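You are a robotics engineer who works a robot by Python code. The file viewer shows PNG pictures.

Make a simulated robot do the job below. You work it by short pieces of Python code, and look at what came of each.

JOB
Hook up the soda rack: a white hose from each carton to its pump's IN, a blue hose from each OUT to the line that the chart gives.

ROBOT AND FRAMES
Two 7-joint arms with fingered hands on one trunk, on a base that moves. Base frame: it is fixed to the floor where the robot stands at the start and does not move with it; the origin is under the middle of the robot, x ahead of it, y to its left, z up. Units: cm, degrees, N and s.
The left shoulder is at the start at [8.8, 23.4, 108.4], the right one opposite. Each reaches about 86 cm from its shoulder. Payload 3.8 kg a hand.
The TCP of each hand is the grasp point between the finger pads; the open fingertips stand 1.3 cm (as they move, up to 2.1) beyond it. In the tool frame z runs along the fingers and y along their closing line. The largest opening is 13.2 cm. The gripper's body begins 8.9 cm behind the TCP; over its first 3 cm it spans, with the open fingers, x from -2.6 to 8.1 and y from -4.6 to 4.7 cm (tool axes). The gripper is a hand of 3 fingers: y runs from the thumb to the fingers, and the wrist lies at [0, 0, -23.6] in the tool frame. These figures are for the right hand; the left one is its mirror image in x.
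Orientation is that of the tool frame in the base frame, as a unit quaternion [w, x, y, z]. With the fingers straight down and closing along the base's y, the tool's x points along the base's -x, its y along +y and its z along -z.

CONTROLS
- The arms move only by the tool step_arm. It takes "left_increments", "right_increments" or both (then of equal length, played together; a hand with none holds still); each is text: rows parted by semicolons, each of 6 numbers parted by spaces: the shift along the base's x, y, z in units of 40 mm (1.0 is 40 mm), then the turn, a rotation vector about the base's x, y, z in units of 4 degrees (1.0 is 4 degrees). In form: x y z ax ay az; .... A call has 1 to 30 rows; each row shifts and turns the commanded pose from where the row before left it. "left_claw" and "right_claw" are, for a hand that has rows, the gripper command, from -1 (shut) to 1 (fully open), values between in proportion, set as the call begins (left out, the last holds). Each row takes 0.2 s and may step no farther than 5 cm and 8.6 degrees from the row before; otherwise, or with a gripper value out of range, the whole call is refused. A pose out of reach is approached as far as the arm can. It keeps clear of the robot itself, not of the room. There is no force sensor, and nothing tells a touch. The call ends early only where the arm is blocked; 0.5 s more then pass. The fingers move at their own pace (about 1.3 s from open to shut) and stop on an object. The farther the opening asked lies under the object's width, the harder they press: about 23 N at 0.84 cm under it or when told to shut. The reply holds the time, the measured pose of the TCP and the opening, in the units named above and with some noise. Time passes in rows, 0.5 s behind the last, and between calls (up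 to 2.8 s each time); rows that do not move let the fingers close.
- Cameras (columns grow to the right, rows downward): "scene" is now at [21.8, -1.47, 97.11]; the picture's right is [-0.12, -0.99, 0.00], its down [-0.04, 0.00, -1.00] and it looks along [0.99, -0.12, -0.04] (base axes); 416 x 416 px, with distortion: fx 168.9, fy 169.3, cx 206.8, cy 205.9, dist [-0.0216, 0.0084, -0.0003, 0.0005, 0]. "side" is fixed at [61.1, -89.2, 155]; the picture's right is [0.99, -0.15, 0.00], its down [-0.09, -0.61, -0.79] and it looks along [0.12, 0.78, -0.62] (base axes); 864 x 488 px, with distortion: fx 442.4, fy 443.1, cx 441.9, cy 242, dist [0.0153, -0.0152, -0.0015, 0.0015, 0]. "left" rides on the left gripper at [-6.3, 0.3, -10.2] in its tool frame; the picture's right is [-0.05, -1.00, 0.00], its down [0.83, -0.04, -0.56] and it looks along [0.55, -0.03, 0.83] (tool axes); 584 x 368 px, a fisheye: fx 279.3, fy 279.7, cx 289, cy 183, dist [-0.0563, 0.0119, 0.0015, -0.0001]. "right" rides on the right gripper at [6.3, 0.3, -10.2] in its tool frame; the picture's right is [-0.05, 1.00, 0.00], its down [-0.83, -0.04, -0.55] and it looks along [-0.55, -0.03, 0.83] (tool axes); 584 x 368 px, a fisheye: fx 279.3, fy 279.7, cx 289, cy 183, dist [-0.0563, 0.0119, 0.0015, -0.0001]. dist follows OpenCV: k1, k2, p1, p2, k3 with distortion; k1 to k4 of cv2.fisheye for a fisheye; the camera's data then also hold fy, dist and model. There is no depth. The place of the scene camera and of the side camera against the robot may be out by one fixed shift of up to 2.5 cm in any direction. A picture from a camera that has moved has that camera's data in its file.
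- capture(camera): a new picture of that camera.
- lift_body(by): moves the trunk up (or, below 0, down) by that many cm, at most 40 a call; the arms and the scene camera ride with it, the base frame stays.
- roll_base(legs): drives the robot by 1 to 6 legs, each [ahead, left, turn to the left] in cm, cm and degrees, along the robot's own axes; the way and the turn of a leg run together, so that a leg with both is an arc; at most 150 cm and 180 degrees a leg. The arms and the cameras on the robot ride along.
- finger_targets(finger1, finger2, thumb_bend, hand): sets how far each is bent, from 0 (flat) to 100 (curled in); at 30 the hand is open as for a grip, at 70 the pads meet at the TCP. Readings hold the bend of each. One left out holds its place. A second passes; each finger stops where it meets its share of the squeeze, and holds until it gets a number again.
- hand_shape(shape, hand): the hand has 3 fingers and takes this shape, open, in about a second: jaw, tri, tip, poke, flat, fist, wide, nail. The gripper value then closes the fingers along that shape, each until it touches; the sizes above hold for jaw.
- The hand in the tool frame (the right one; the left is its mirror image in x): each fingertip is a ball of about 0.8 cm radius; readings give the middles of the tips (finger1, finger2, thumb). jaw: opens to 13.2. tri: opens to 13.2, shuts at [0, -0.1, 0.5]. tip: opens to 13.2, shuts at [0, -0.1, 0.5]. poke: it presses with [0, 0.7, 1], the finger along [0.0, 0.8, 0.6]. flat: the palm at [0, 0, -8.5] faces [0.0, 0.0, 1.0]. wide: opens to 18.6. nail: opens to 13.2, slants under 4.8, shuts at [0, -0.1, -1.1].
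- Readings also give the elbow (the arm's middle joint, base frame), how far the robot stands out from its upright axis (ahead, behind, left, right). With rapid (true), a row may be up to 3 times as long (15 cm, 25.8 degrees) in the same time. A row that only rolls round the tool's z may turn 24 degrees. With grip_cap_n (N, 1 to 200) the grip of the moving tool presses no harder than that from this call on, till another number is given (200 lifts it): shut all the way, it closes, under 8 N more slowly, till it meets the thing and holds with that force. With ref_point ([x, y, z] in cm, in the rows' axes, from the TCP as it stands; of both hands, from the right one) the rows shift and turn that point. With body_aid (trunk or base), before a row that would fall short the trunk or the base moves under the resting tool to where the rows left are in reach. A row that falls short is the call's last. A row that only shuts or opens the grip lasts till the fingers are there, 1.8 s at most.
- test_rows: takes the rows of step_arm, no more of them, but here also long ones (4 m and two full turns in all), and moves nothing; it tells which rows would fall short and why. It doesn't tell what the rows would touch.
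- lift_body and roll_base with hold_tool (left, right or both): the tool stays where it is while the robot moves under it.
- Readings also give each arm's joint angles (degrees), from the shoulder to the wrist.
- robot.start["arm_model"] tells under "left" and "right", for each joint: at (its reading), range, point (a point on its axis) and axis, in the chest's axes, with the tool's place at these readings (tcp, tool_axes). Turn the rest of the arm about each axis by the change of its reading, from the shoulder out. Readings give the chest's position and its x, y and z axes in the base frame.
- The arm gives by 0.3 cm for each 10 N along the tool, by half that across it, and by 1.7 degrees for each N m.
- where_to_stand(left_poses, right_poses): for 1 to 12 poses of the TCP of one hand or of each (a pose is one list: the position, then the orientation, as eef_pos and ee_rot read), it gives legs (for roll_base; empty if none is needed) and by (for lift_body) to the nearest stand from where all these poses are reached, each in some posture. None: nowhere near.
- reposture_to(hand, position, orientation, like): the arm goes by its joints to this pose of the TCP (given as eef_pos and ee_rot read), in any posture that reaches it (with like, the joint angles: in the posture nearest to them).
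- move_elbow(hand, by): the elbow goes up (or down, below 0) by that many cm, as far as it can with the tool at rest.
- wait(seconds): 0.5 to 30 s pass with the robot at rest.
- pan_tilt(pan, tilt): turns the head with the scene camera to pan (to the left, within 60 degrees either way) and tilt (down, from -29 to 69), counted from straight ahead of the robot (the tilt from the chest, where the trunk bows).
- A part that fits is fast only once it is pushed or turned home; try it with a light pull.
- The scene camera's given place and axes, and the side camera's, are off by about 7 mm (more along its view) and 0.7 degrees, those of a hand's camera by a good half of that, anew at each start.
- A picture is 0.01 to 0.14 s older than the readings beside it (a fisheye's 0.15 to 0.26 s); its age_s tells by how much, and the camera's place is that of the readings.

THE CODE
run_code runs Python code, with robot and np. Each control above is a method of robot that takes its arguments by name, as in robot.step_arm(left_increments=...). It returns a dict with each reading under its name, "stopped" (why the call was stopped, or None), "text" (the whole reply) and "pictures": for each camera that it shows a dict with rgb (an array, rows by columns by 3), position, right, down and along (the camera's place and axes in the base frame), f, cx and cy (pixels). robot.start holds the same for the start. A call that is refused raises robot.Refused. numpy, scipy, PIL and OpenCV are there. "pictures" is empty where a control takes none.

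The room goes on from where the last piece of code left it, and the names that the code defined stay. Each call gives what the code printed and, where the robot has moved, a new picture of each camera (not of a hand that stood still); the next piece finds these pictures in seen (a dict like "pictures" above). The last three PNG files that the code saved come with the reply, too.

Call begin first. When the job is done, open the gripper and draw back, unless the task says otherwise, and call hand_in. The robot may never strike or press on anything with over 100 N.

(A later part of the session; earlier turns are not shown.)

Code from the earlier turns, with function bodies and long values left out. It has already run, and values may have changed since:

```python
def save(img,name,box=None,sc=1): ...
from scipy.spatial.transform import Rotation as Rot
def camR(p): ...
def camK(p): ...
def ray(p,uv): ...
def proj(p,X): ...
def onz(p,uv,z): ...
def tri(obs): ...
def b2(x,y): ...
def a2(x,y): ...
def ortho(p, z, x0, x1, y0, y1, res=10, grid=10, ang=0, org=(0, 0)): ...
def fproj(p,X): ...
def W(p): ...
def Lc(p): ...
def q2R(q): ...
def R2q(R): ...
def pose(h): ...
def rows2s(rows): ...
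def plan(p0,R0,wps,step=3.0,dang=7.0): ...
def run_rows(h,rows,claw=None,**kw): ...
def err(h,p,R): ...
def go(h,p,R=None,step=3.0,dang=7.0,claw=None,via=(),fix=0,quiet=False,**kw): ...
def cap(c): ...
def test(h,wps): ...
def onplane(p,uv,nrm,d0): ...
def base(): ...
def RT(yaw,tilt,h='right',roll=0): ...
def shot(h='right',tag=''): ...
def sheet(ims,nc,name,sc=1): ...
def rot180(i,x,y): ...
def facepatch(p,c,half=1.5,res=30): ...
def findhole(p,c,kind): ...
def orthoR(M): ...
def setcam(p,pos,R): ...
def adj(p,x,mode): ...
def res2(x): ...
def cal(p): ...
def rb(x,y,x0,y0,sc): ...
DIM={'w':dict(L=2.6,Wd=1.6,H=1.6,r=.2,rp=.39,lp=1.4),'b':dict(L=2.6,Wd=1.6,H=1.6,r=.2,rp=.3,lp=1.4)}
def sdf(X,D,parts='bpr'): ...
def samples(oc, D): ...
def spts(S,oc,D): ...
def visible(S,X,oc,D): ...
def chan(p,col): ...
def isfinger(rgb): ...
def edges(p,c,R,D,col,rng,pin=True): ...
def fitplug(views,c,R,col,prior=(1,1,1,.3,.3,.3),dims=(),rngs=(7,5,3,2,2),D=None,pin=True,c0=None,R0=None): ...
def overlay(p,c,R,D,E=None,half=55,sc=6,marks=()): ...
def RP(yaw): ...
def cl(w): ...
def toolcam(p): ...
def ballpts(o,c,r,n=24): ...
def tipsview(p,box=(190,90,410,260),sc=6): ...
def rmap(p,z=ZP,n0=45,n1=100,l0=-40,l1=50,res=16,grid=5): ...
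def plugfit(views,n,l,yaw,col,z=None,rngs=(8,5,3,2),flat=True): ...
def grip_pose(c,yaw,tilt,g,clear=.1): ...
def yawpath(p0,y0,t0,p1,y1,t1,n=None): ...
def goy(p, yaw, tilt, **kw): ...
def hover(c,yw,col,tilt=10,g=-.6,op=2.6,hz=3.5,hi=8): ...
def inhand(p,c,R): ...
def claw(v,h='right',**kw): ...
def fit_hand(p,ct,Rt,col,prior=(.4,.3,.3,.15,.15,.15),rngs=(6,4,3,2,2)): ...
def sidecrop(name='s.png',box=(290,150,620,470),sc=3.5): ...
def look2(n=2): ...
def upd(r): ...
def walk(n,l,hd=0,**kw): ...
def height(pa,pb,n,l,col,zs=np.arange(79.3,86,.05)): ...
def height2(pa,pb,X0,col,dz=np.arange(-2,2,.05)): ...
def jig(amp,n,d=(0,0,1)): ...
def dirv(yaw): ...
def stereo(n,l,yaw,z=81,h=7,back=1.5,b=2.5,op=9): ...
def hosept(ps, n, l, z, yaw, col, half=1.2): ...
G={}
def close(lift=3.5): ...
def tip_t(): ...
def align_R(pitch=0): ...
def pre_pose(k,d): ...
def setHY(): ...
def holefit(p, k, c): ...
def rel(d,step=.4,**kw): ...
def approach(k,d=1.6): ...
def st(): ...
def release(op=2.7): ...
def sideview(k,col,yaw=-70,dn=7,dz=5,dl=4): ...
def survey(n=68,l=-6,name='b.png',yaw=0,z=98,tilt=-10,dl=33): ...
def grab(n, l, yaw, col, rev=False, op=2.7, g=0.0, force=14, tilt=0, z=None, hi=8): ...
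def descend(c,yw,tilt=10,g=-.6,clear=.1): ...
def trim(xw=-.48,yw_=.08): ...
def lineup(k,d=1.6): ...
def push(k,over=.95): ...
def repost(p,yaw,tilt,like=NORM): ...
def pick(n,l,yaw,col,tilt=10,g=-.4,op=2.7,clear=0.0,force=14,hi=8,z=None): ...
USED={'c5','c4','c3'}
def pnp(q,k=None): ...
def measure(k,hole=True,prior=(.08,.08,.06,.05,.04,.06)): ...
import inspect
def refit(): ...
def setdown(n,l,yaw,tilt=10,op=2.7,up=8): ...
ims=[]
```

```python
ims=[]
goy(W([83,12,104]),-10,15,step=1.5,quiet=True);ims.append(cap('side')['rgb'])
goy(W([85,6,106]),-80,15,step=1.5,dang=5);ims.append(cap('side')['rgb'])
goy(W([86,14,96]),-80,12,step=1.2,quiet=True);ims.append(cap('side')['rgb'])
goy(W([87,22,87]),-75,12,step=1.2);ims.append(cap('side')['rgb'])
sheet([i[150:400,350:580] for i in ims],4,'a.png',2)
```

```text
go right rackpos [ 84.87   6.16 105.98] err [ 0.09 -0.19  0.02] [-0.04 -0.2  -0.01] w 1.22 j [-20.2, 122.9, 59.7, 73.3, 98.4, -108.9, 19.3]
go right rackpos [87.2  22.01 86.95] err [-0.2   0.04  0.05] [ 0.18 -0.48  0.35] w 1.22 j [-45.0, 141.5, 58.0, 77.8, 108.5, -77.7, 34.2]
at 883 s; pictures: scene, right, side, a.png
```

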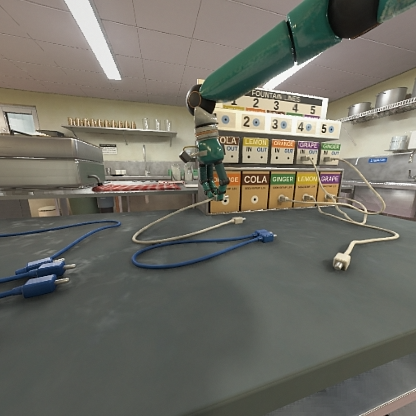

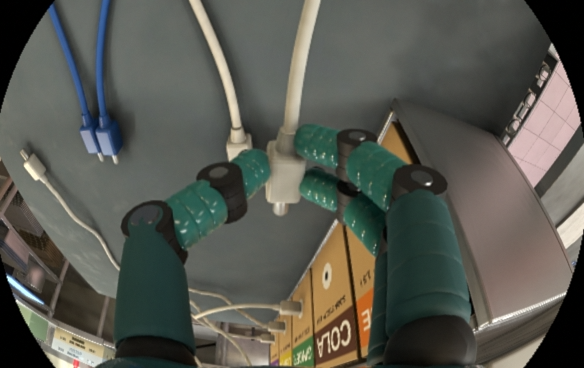

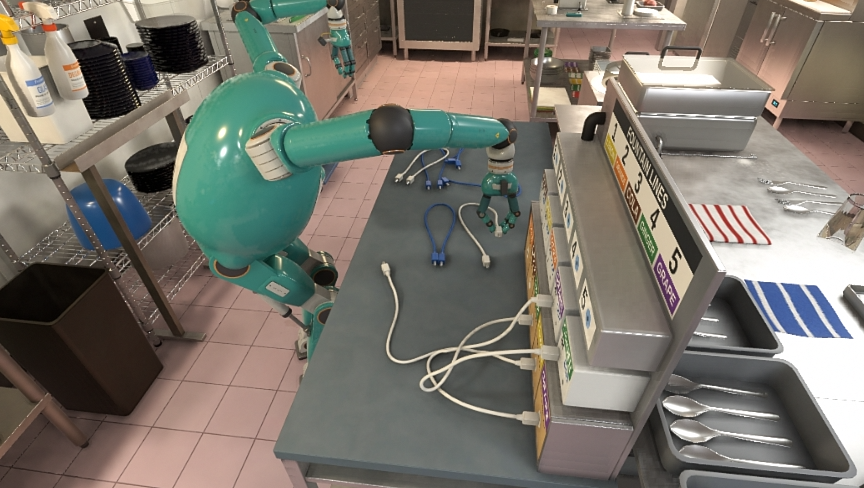

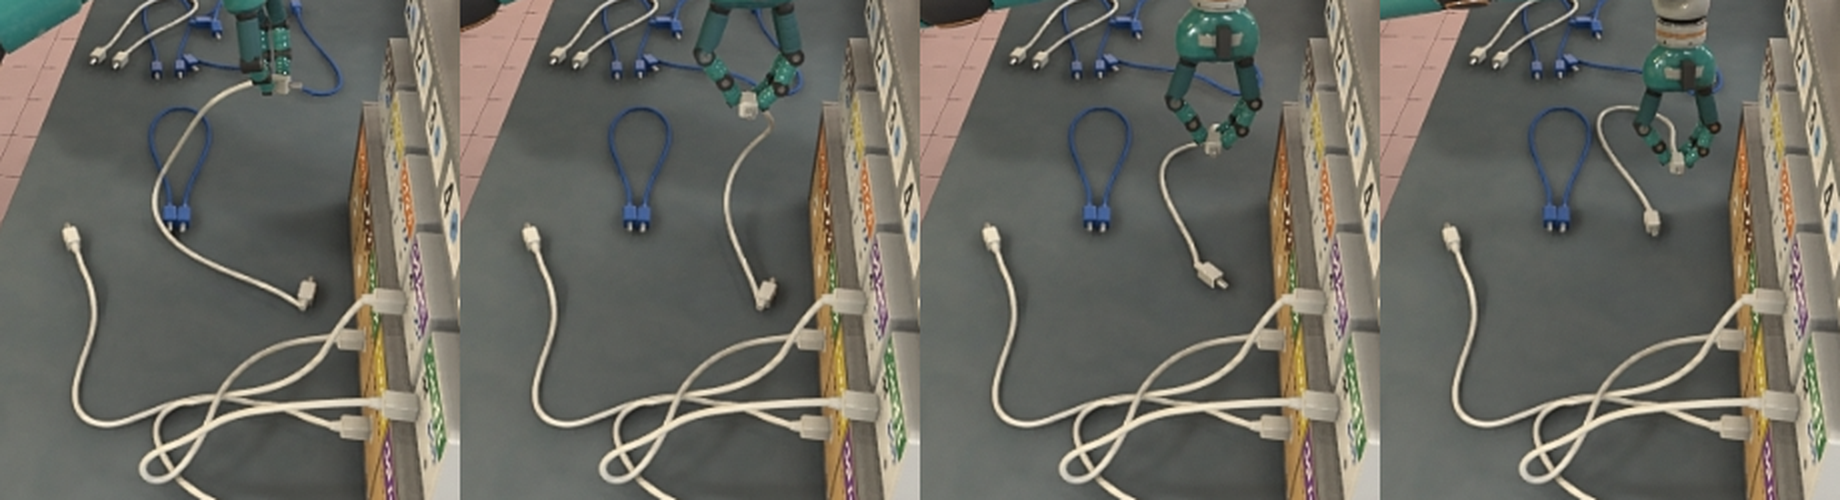

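```python
ims=[]
goy(W([88.5,21,84.5]),-50,12,step=1,dang=5,quiet=True);ims.append(cap('side')['rgb'])
goy(W([88.5,18,84.5]),-20,12,step=1,dang=5,quiet=True);ims.append(cap('side')['rgb'])
goy(W([88,16.5,84.8]),5,12,step=1,dang=5);ims.append(cap('side')['rgb'])
sheet([i[150:400,350:580] for i in ims],3,'a.png',2)
p=shot()
ct=G['ct']+[0,-.05,0];Rt=Rot.from_euler('z',0,degrees=True).as_matrix()@G['Rt']@Rot.from_euler('z',-6,degrees=True).as_matrix()
G['ct'],G['Rt'],o=fit_hand(p,ct,Rt,'w',prior=(.2,.15,.15,.1,.08,.12),rngs=(5,4,3,2,2));save(o,'b.png')
```

```text
go right rackpos [88.03 16.41 84.83] err [-0.    0.09 -0.03] [-0.06  0.1  -0.25] w 1.17 j [-46.8, 123.3, 59.2, 90.0, 101.8, -61.2, -49.2]
in hand [-0.71  0.05  0.86] ypr vs nominal [-6.38  0.84 -2.38] n 18 rms 0.21 sd [0.08 0.01 0.09 0.02 0.05 0.01] tip [-3.44 -0.26  1.39]
at 888 s; pictures: scene, right, side, a.png, b.png
```

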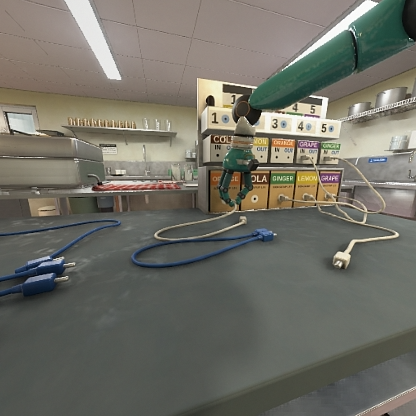

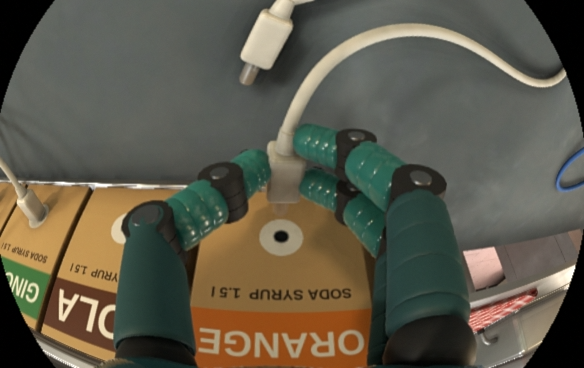

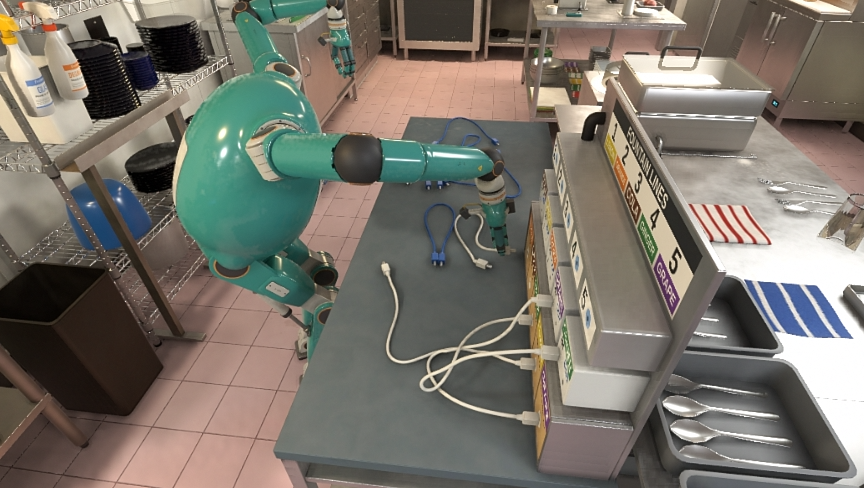

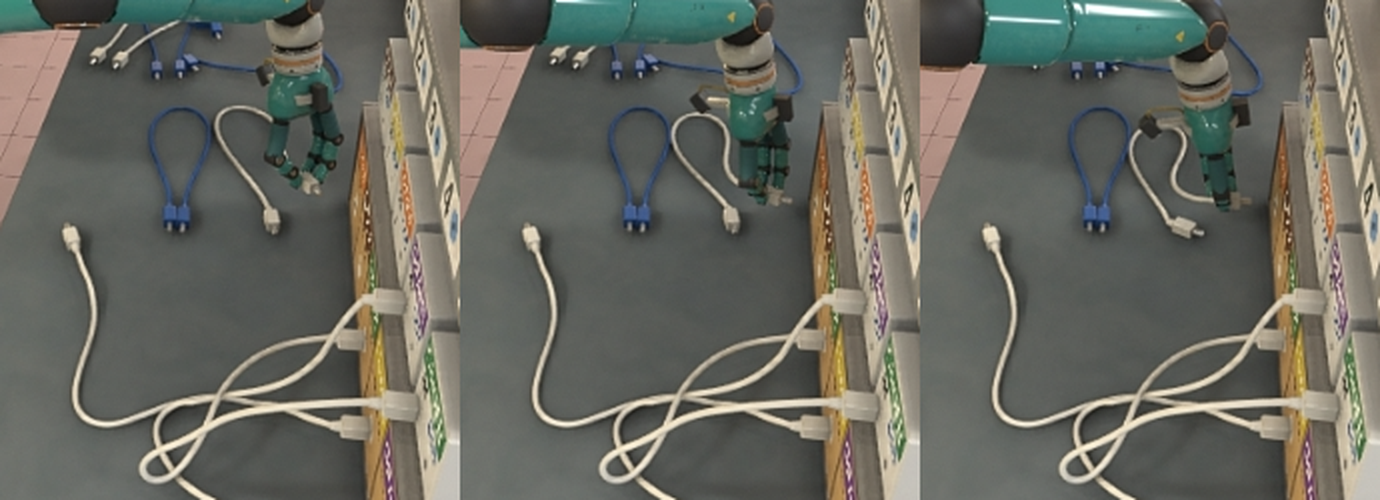

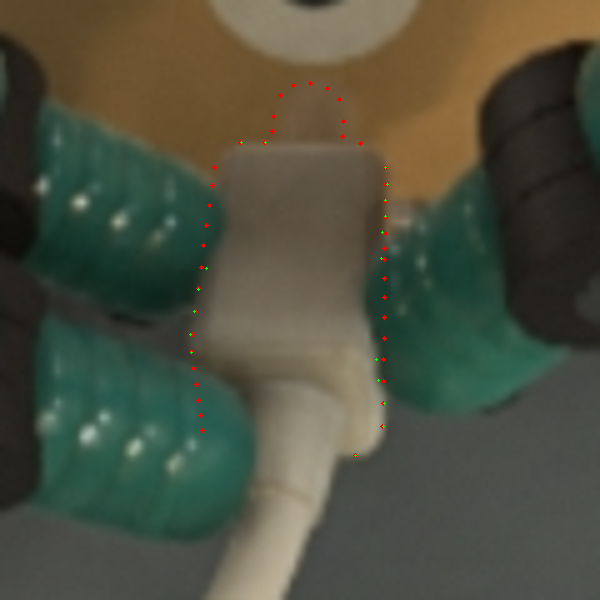

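```python
print(DIM)
im=p['rgb'][120:240,235:345][::-1,::-1].astype(float)
im=np.clip((im-30)*2.0,0,255).astype(np.uint8)
save(im,'a.png',None,8)
```

```text
{'w': {'L': 2.76, 'Wd': 1.68, 'H': 1.64, 'r': 0.2, 'rp': 0.38, 'lp': 1.42}, 'b': {'L': 2.72, 'Wd': 1.64, 'H': 1.62, 'r': 0.2, 'rp': 0.28, 'lp': 1.42}}
at 888 s; pictures: a.png
```

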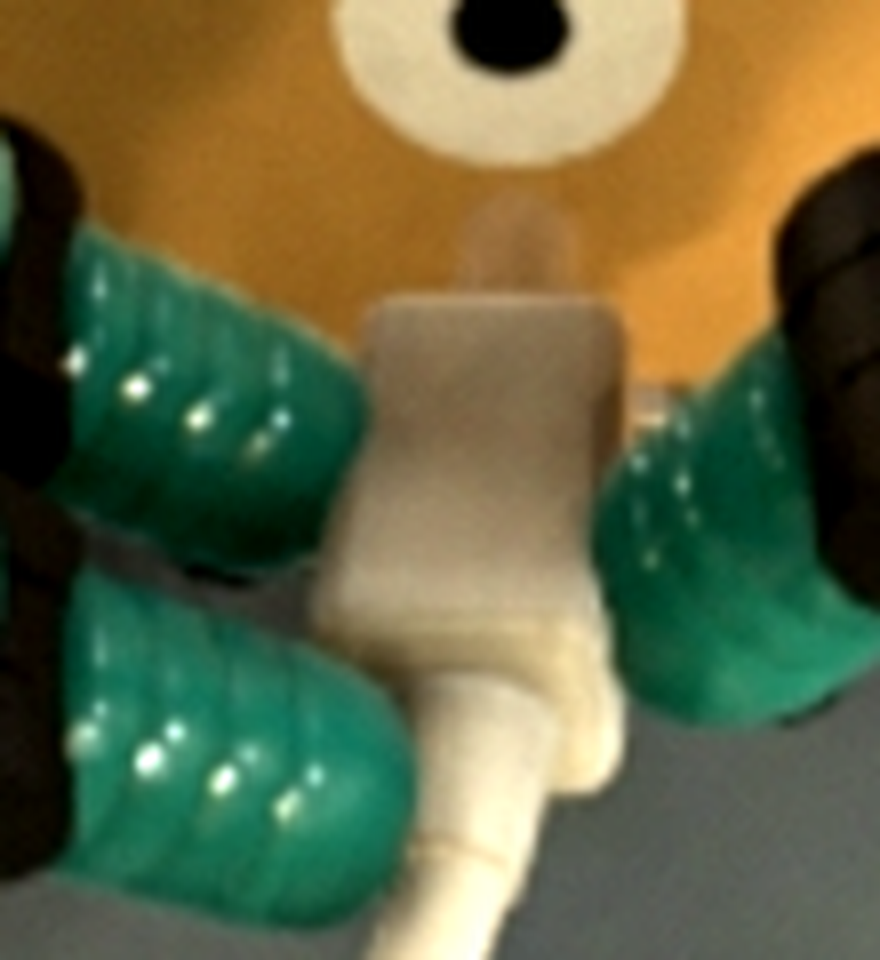

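```python
CH={'w':0}
def chan(p,col):
    im=p['rgb'].astype(np.float32)
    if col=='w': return im[...,CH['w']]
    return im[...,2]-.5*im[...,0]-.5*im[...,1]
def multifit(p,col,ct=None,Rt=None,yaws=(-6,-3,0,3,6),rolls=(-8,0,8),show=3):
    ct=G['ct'] if ct is None else ct;Rt=G['Rt'] if Rt is None else Rt
    q=toolcam(p);res=[]
    for y in yaws:
        for r_ in rolls:
            R1=Rt@Rot.from_euler('ZYX',[y,0,r_],degrees=True).as_matrix()
            c,R,D,I=fitplug([q],ct,R1,col,prior=(.2,.15,.1,.15,.06,.12),rngs=(4,3,2,2))
            X,_=spts([a[0] for a in I['E'][0]],(q['position']-c)@R,D)
            rr=np.sum((fproj(q,X@R.T+c)-np.array([a[1] for a in I['E'][0]]))*np.array([a[2] for a in I['E'][0]]),1)
            sc=np.sum(np.exp(-.5*(rr/.5)**2)*np.array([a[3] for a in I['E'][0]]))
            res.append((sc,c,R,D,I))
    res.sort(key=lambda a:-a[0])
    for sc,c,R,D,I in res[:show]:
        print('score %.1f'%sc,c,Rot.from_matrix((RT(0,10).T@RP(0)).T@R).as_euler('ZYX',True),'n',I['n'],'tip',c+R[:,0]*(D['L']/2+D['lp']))
    sc,c,R,D,I=res[0];G['ct'],G['Rt']=c,R
    return overlay(q,c,R,D,I['E'][0],60,7)
CH['w']=2
o=multifit(p,'w');save(o,'a.png')
```

```text
score 13.0 [-0.7   0.04  0.86] [-6.53  0.82 -3.  ] n 18 tip [-3.43 -0.28  1.38]
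score 13.0 [-0.7   0.04  0.86] [-6.57  0.88 -3.04] n 18 tip [-3.43 -0.28  1.38]
score 13.0 [-0.7   0.04  0.86] [-6.67  1.04 -3.16] n 18 tip [-3.43 -0.28  1.39]
at 888 s; pictures: a.png
```

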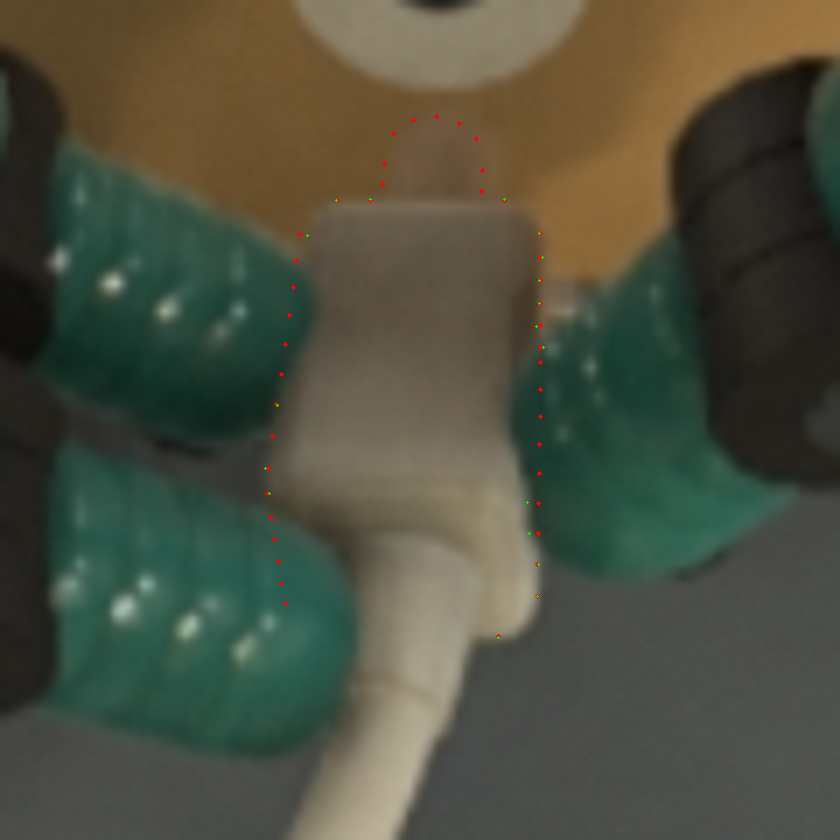

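```python
src=inspect.getsource(edges).replace("gg[m]<8:continue","gg[m]<(8 if S[a][0]==0 else THR['pin']):continue")
THR={'pin':3.5}
exec(src);EDGES_SRC=src
ps=[shot() for i in range(3)]
pa=dict(ps[-1]);pa['rgb']=np.mean([q['rgb'] for q in ps],0).round().astype(np.uint8)
o=multifit(pa,'w');save(o,'a.png')
```

```text
score 14.4 [-0.7   0.04  0.86] [-6.89  0.8  -3.36] n 25 tip [-3.43 -0.29  1.38]
score 14.3 [-0.7   0.04  0.85] [-6.88  0.9  -3.35] n 25 tip [-3.43 -0.29  1.38]
score 14.1 [-0.71  0.04  0.86] [-6.63  1.17 -2.78] n 26 tip [-3.43 -0.28  1.4 ]
at 890 s; pictures: scene, side, a.png
```

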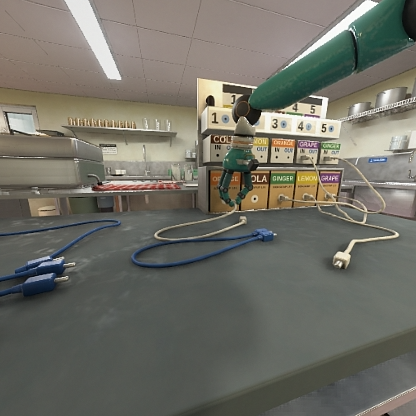

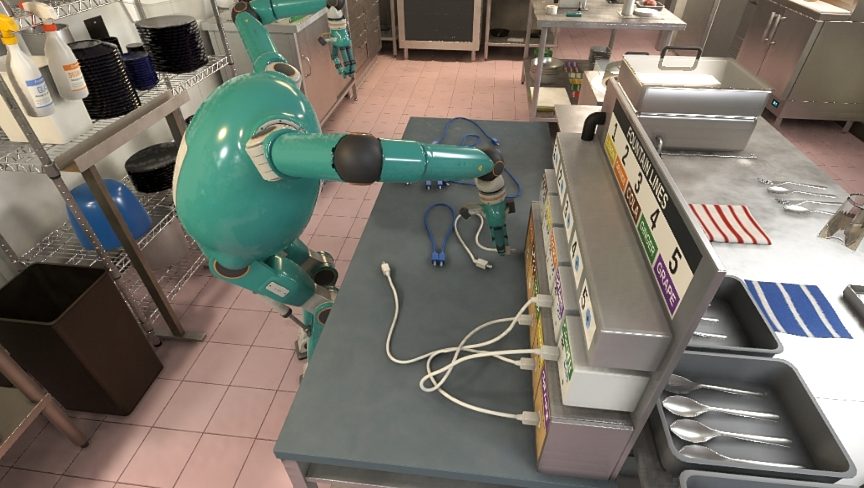

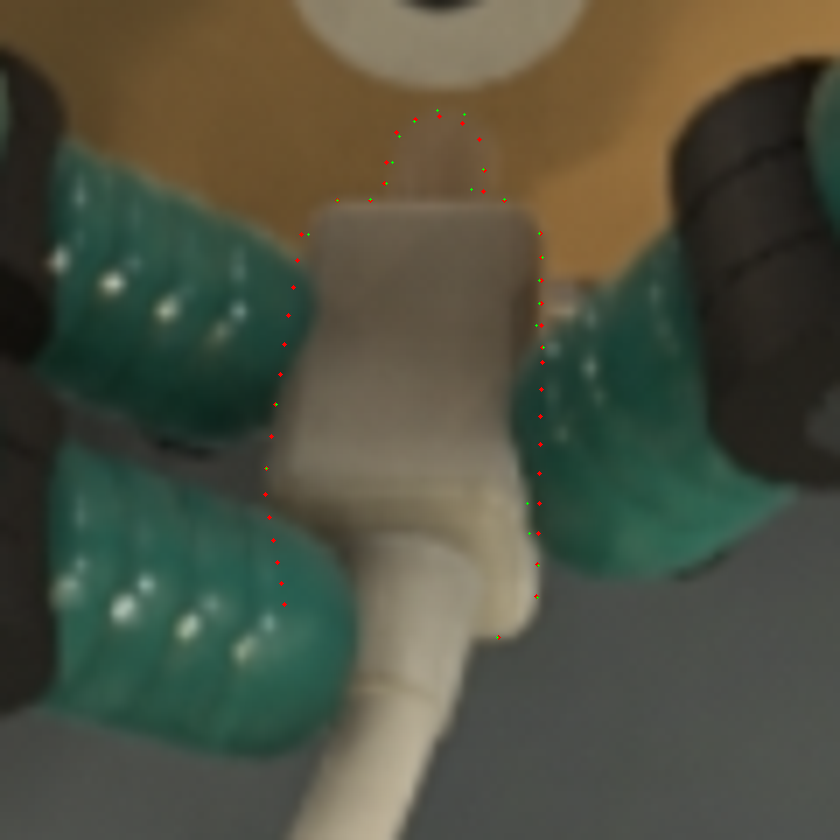

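```python
e=lineup('c1');print(e);save(G['im'],'b.png')
```

```text
in hand [-0.7   0.02  0.86] ypr vs nominal [-8.57 -0.36 -4.14] n 25 rms 0.21 sd [0.04 0.01 0.04 0.02 0.02 0.01] tip [-3.43 -0.4   1.33]
go right rackpos [89.59 16.42 84.62] err [-0.17 -0.06 -0.07] [0.07 0.   0.2 ] w 1.17 j [-48.0, 126.9, 58.6, 82.8, 107.6, -61.9, -58.2]
in hand [-0.7   0.01  0.87] ypr vs nominal [-8.15 -0.57 -3.46] n 26 rms 0.34 sd [0.02 0.01 0.02 0.01 0.01 0.01] tip [-3.44 -0.38  1.32]
pnp ['c2', 'c1'] shift [-0.04 -0.   -0.01] res 0.01
tip - hole [-1.54  0.08  0.01] axis yaw 0.3 pitch 0.5 w 1.17
in hand [-0.71  0.01  0.87] ypr vs nominal [-8.06 -0.67 -2.98] n 26 rms 0.31 sd [0.02 0.01 0.02 0.01 0.01 0.01] tip [-3.44 -0.38  1.32]
pnp ['c2', 'c1'] shift [-0.18  0.06 -0.08] res 0.02
tip - hole [-1.47 -0.04 -0.  ] axis yaw 0.4 pitch 0.6 w 1.17
[-1.47 -0.04 -0.  ]
at 893 s; pictures: scene, right, side, b.png
```

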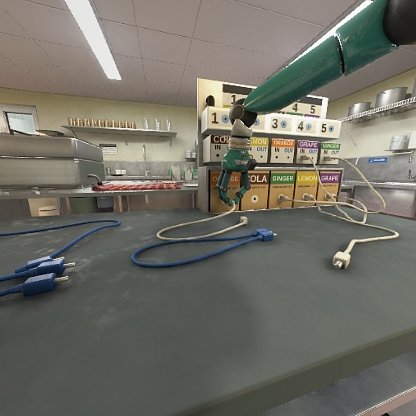

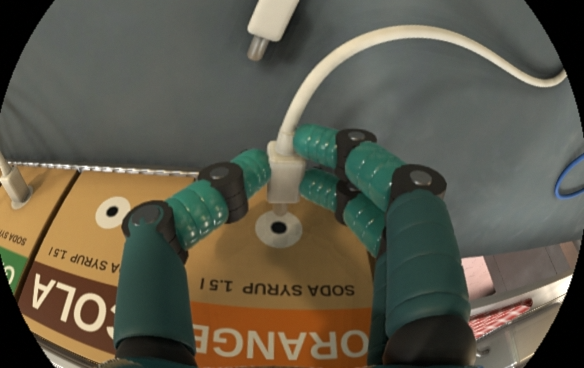

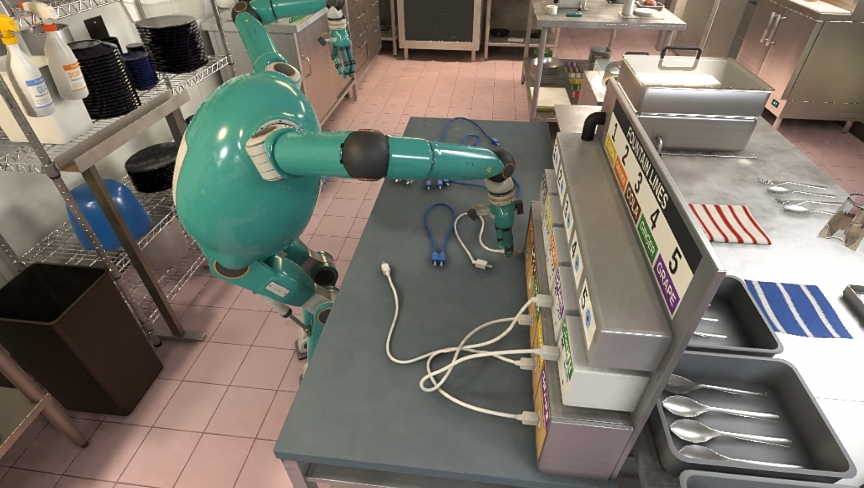

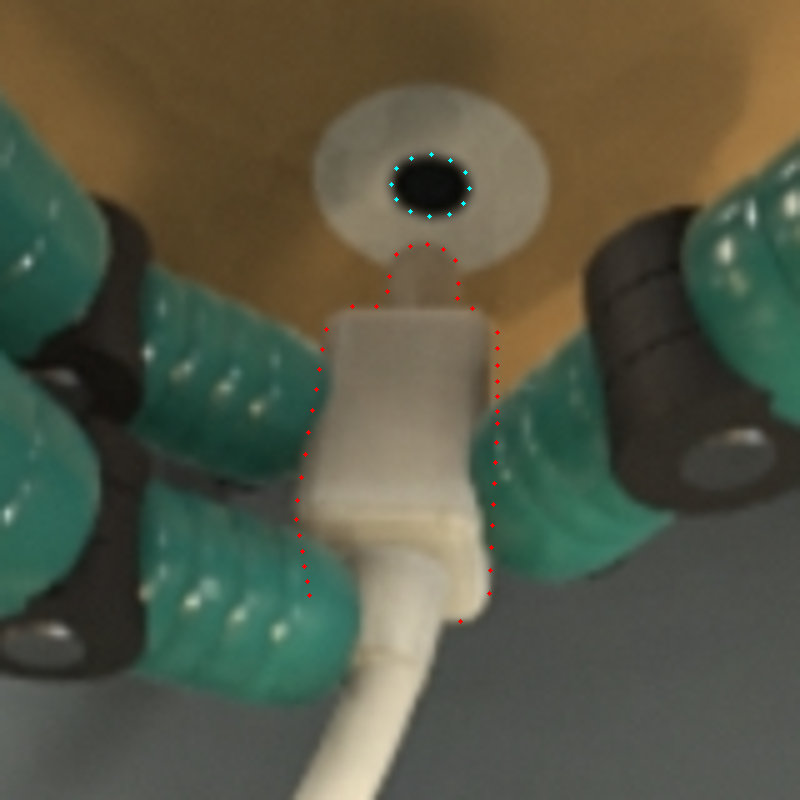

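```python
ok=push('c1');print(ok)
if ok: USED.add('c1');release()
```

```text
in hand [-0.67  0.06  0.87] ypr vs nominal [-6.2  -0.22 -3.2 ] n 25 rms 0.34 sd [0.03 0.01 0.02 0.01 0.02 0.01] tip [-3.41 -0.25  1.34]
pnp ['c2'] shift [-0.03  0.   -0.04] res 0.01
tip - hole [ 0.74  0.18 -0.03] axis yaw 2.3 pitch -0.2 w 1.17
tcp [92.48 16.23 84.59] tilt 9.08 cam [84.9  15.54 93.83] w 1.21
in hand [-0.59  0.06  0.86] ypr vs nominal [-8.82  0.19 -3.52] n 25 rms 0.28 sd [0.03 0.01 0.02 0.01 0.02 0.01] tip [-3.31 -0.37  1.35]
pnp ['c2'] shift [-0.08 -0.   -0.07] res 0.01
tip - hole [ 1.44  0.04 -0.03] axis yaw -0.3 pitch -1.3 w 1.21
tcp [92.47 16.38 84.56] tilt 10.1 cam [84.56 15.36 93.56] w 1.21
in hand [-0.72  0.06  0.88] ypr vs nominal [-6.03  0.   -3.36] n 21 rms 0.30 sd [0.03 0.01 0.02 0.01 0.01 0.01] tip [-3.46 -0.24  1.36]
pnp ['c2'] shift [-0.05  0.04 -0.1 ] res 0.01
tip - hole [ 1.44  0.09 -0.08] axis yaw 2.4 pitch 0.1 w 1.2
tcp [92.62 16.33 84.48] tilt 9.19 cam [84.77 15.55 93.62] w 1.22
depth in / home / pulled 0.74 1.44 1.44
True
at 908 s; pictures: scene, right, side, c.png
```

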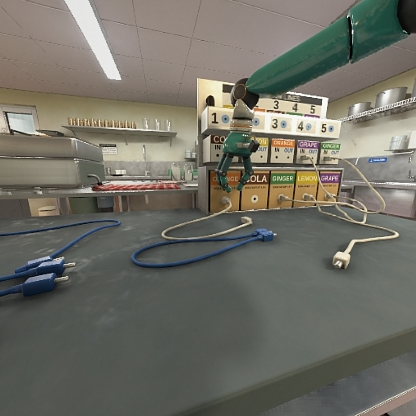

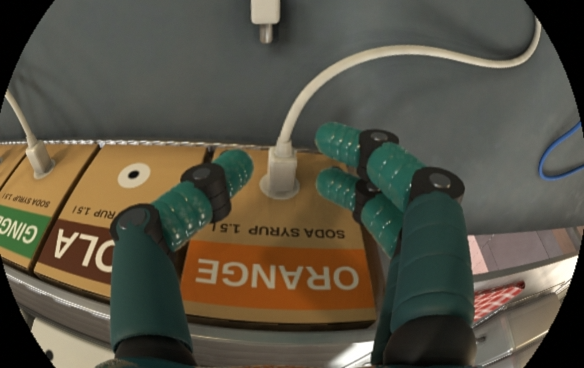

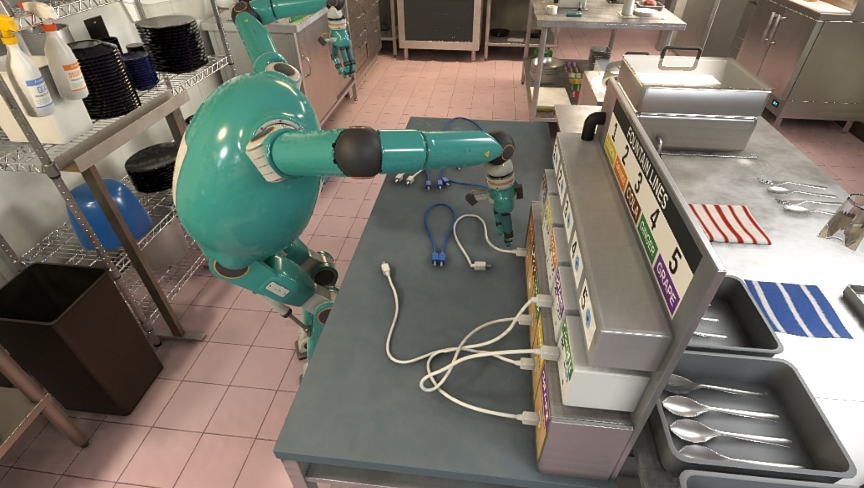

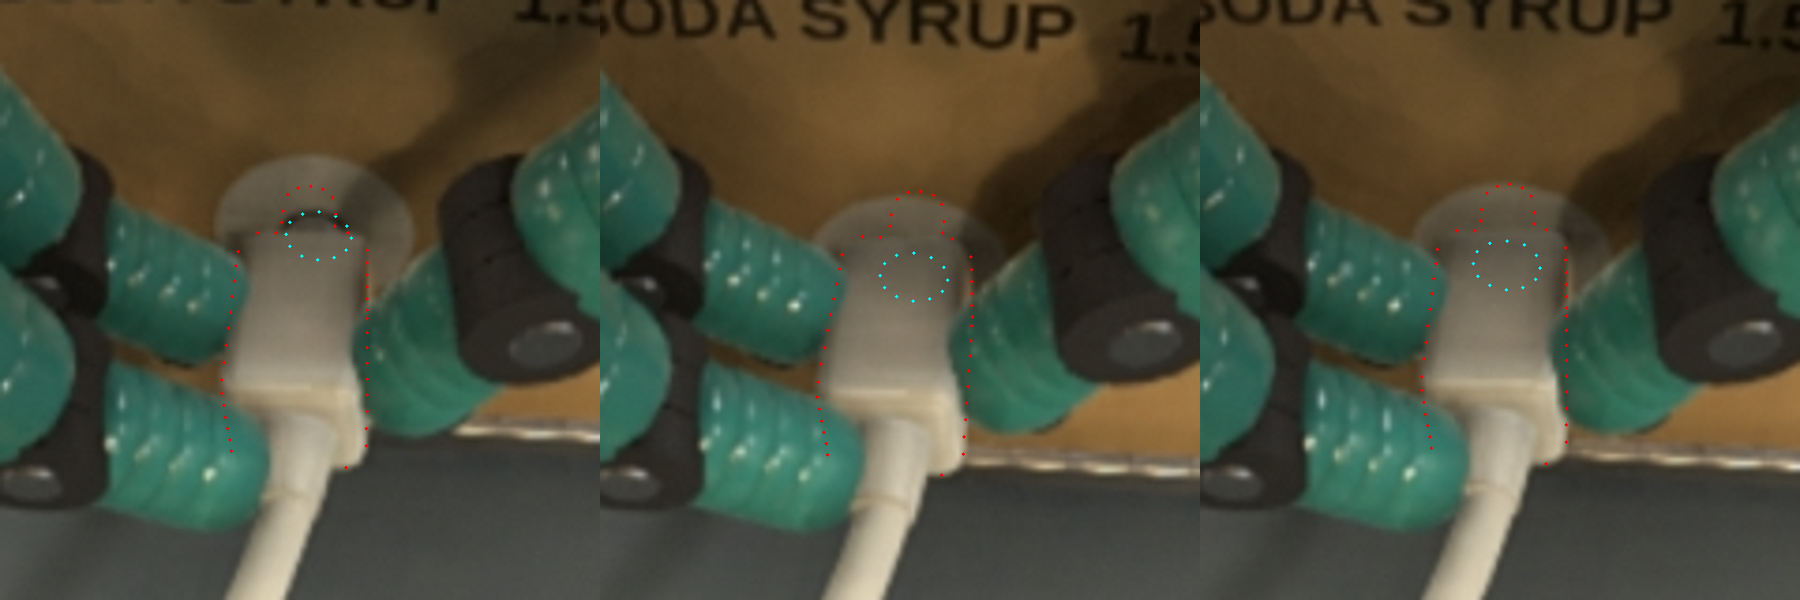

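```python
CH['w']=0
o=sideview('c1','w',yaw=-60,dn=8,dz=6,dl=6);save(o,'a.png')
goy(W([80,16,92]),0,0,quiet=True,claw=cl(9));p=cal(shot())
save(rmap(p,n0=68,n1=96,l0=0,l1=34,res=30),'b.png')
```

```text
seat c1 gap -0.03 [-1.35  0.07 -0.06] [-0.74 -1.65 21.15] n 20 rms 0.38
at 914 s; pictures: scene, right, side, a.png, b.png
```

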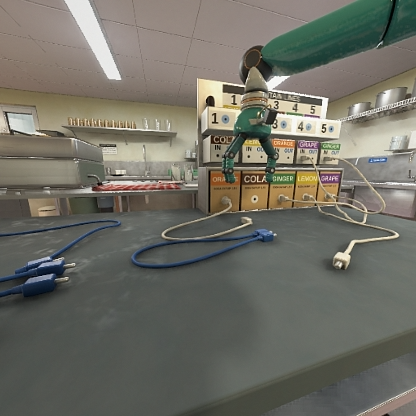

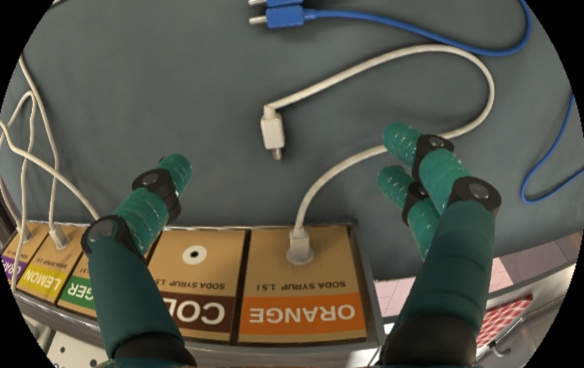

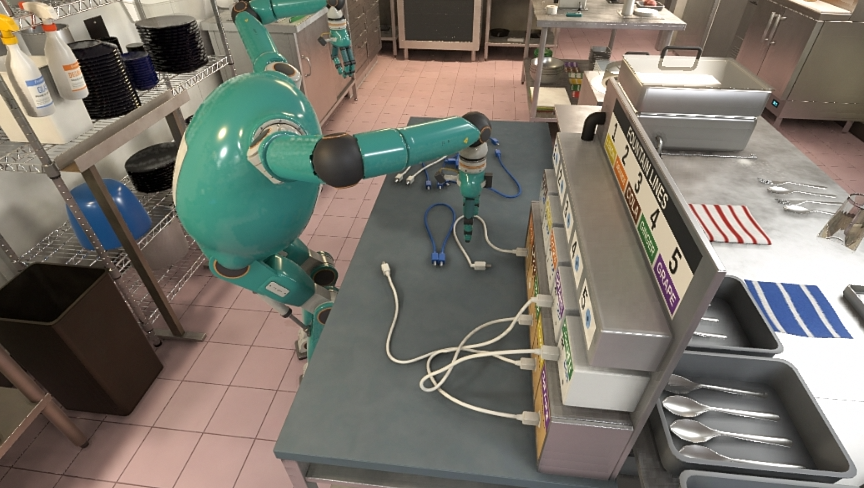

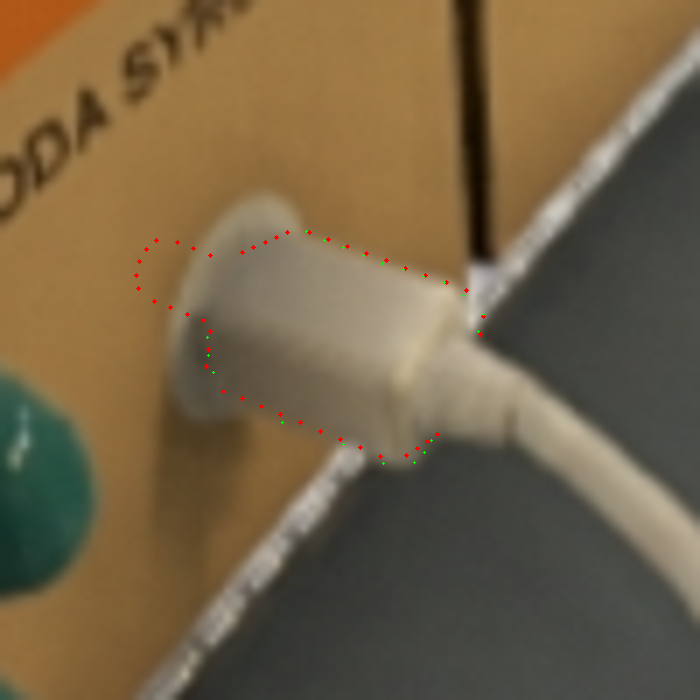

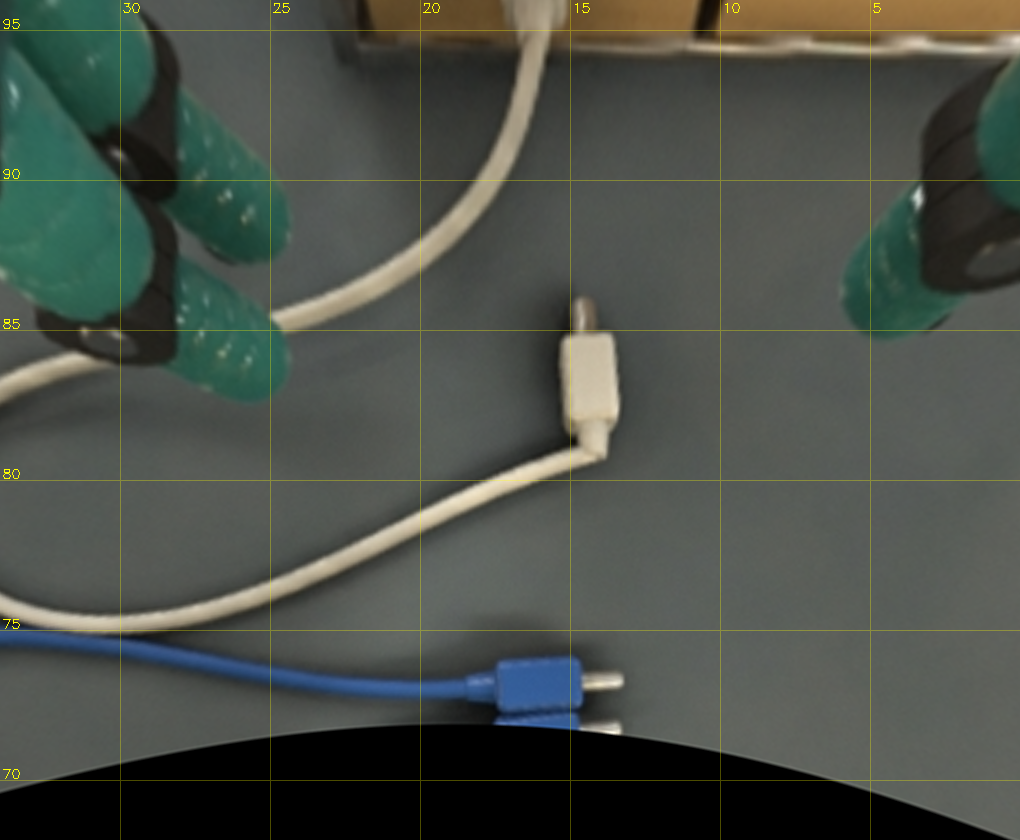

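```python
pick(83.2,14.3,3,'w',tilt=12,g=-.3)
sheet(G['ov'],2,'a.png')
```

```text
go right rackpos [81.26 14.16 84.52] err [ 0.03 -0.07 -0.21] [ 0.24 -0.13  0.22] w 2.66 j [-34.5, 111.2, 50.4, 108.2, 92.8, -65.0, -38.2]
plug [83.14 14.63 79.99] [ 4.19  0.41 -0.31] n 42 rms 0.20
down: err [-0.09  0.01  0.08]
expected [-0.2   0.21  0.79]
in hand [-0.13  0.1   0.86] ypr vs nominal [ 0.12  3.08 -0.07] n 41 rms 0.14 sd [0.05 0.01 0.04 0.01 0.02 0.  ] tip [-2.86  0.11  1.49]
in hand [-0.39  0.04  0.91] ypr vs nominal [ 0.12  3.08 -0.23] n 37 rms 0.15 sd [0.04 0.01 0.03 0.01 0.02 0.01] tip [-3.12  0.05  1.54]
at 921 s; pictures: scene, right, side, a.png
```

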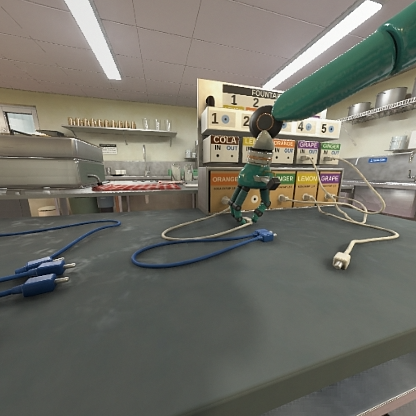

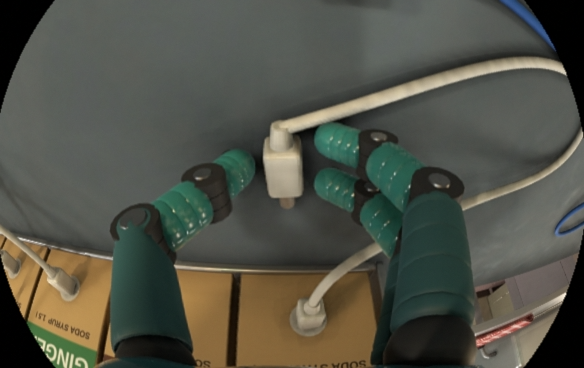

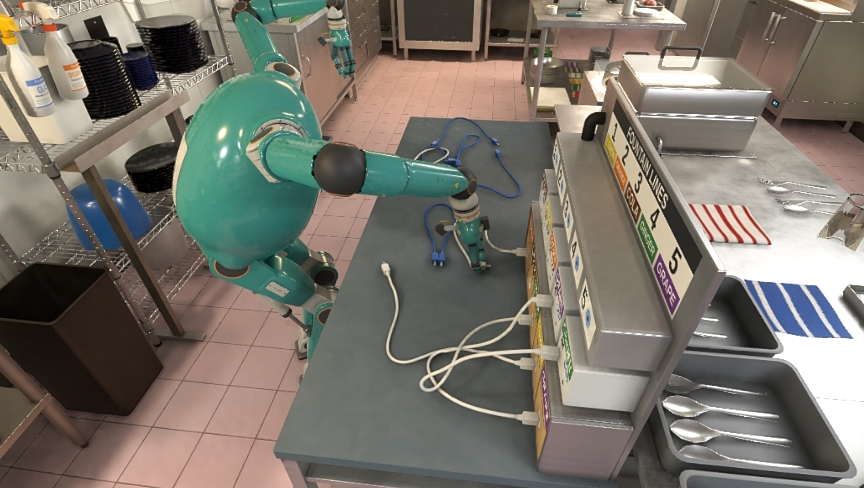

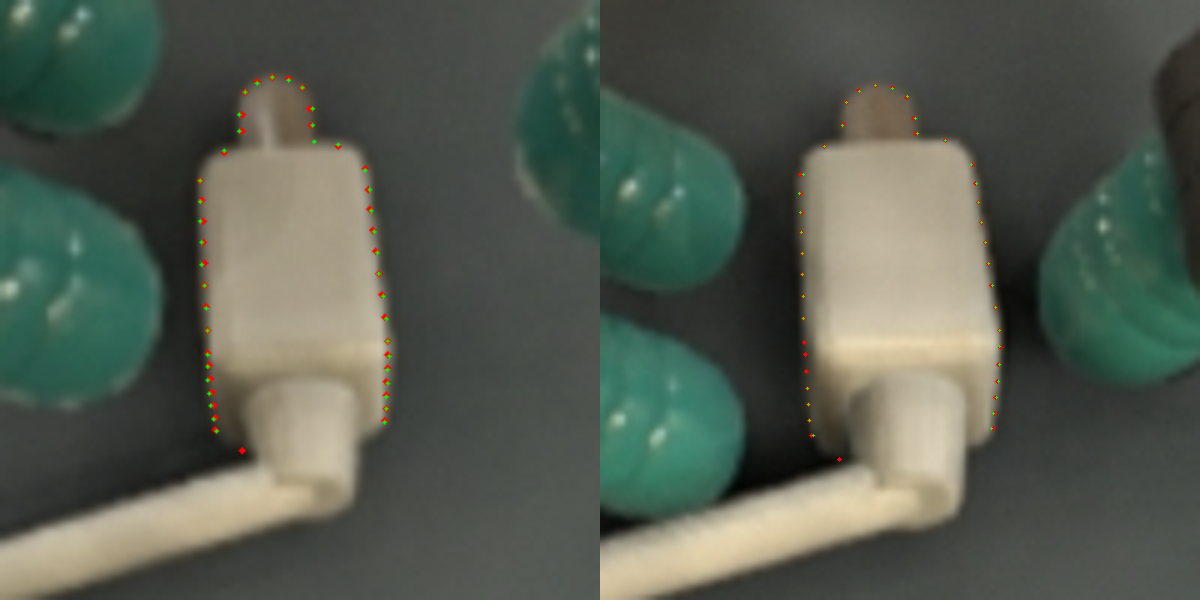

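```python
close(4)
goy(W([80,12,92]),0,12,step=2,quiet=True)
goy(W([80,2,100]),0,12,step=2,quiet=True)
walk(20.5,22,25,hold_tool='right')
goy(W([86,-3.4,99.6]),0,12,step=2)
o=refit();save(o,'b.png')
```

```text
w 1.28
in hand [-0.34  0.08  0.88] ypr vs nominal [ 3.78  3.69 -1.12] n 30 rms 0.15 sd [0.06 0.01 0.06 0.01 0.02 0.01] tip [-3.05  0.27  1.54]
w 1.28
in hand [-0.37  0.08  0.9 ] ypr vs nominal [ 3.57  4.   -1.73] n 27 rms 0.22 sd [0.06 0.01 0.06 0.02 0.02 0.01] tip [-3.08  0.25  1.57]
base (array([20.49, 21.63]), 25.1) hand [79.95  1.66 99.73]
go right rackpos [86.18 -3.59 99.6 ] err [-0.13  0.23 -0.  ] [-0.16 -0.05 -0.04] w 1.28 j [-27.7, 113.4, 65.6, 88.0, 101.1, -89.0, -51.4]
in hand [-0.47  0.05  1.02] ypr vs nominal [ 2.98  3.36 -2.67] n 27 rms 0.28 sd [0.09 0.02 0.09 0.02 0.02 0.01] tip [-3.19  0.2   1.67]
at 933 s; pictures: scene, right, left, side, a.png, b.png
```

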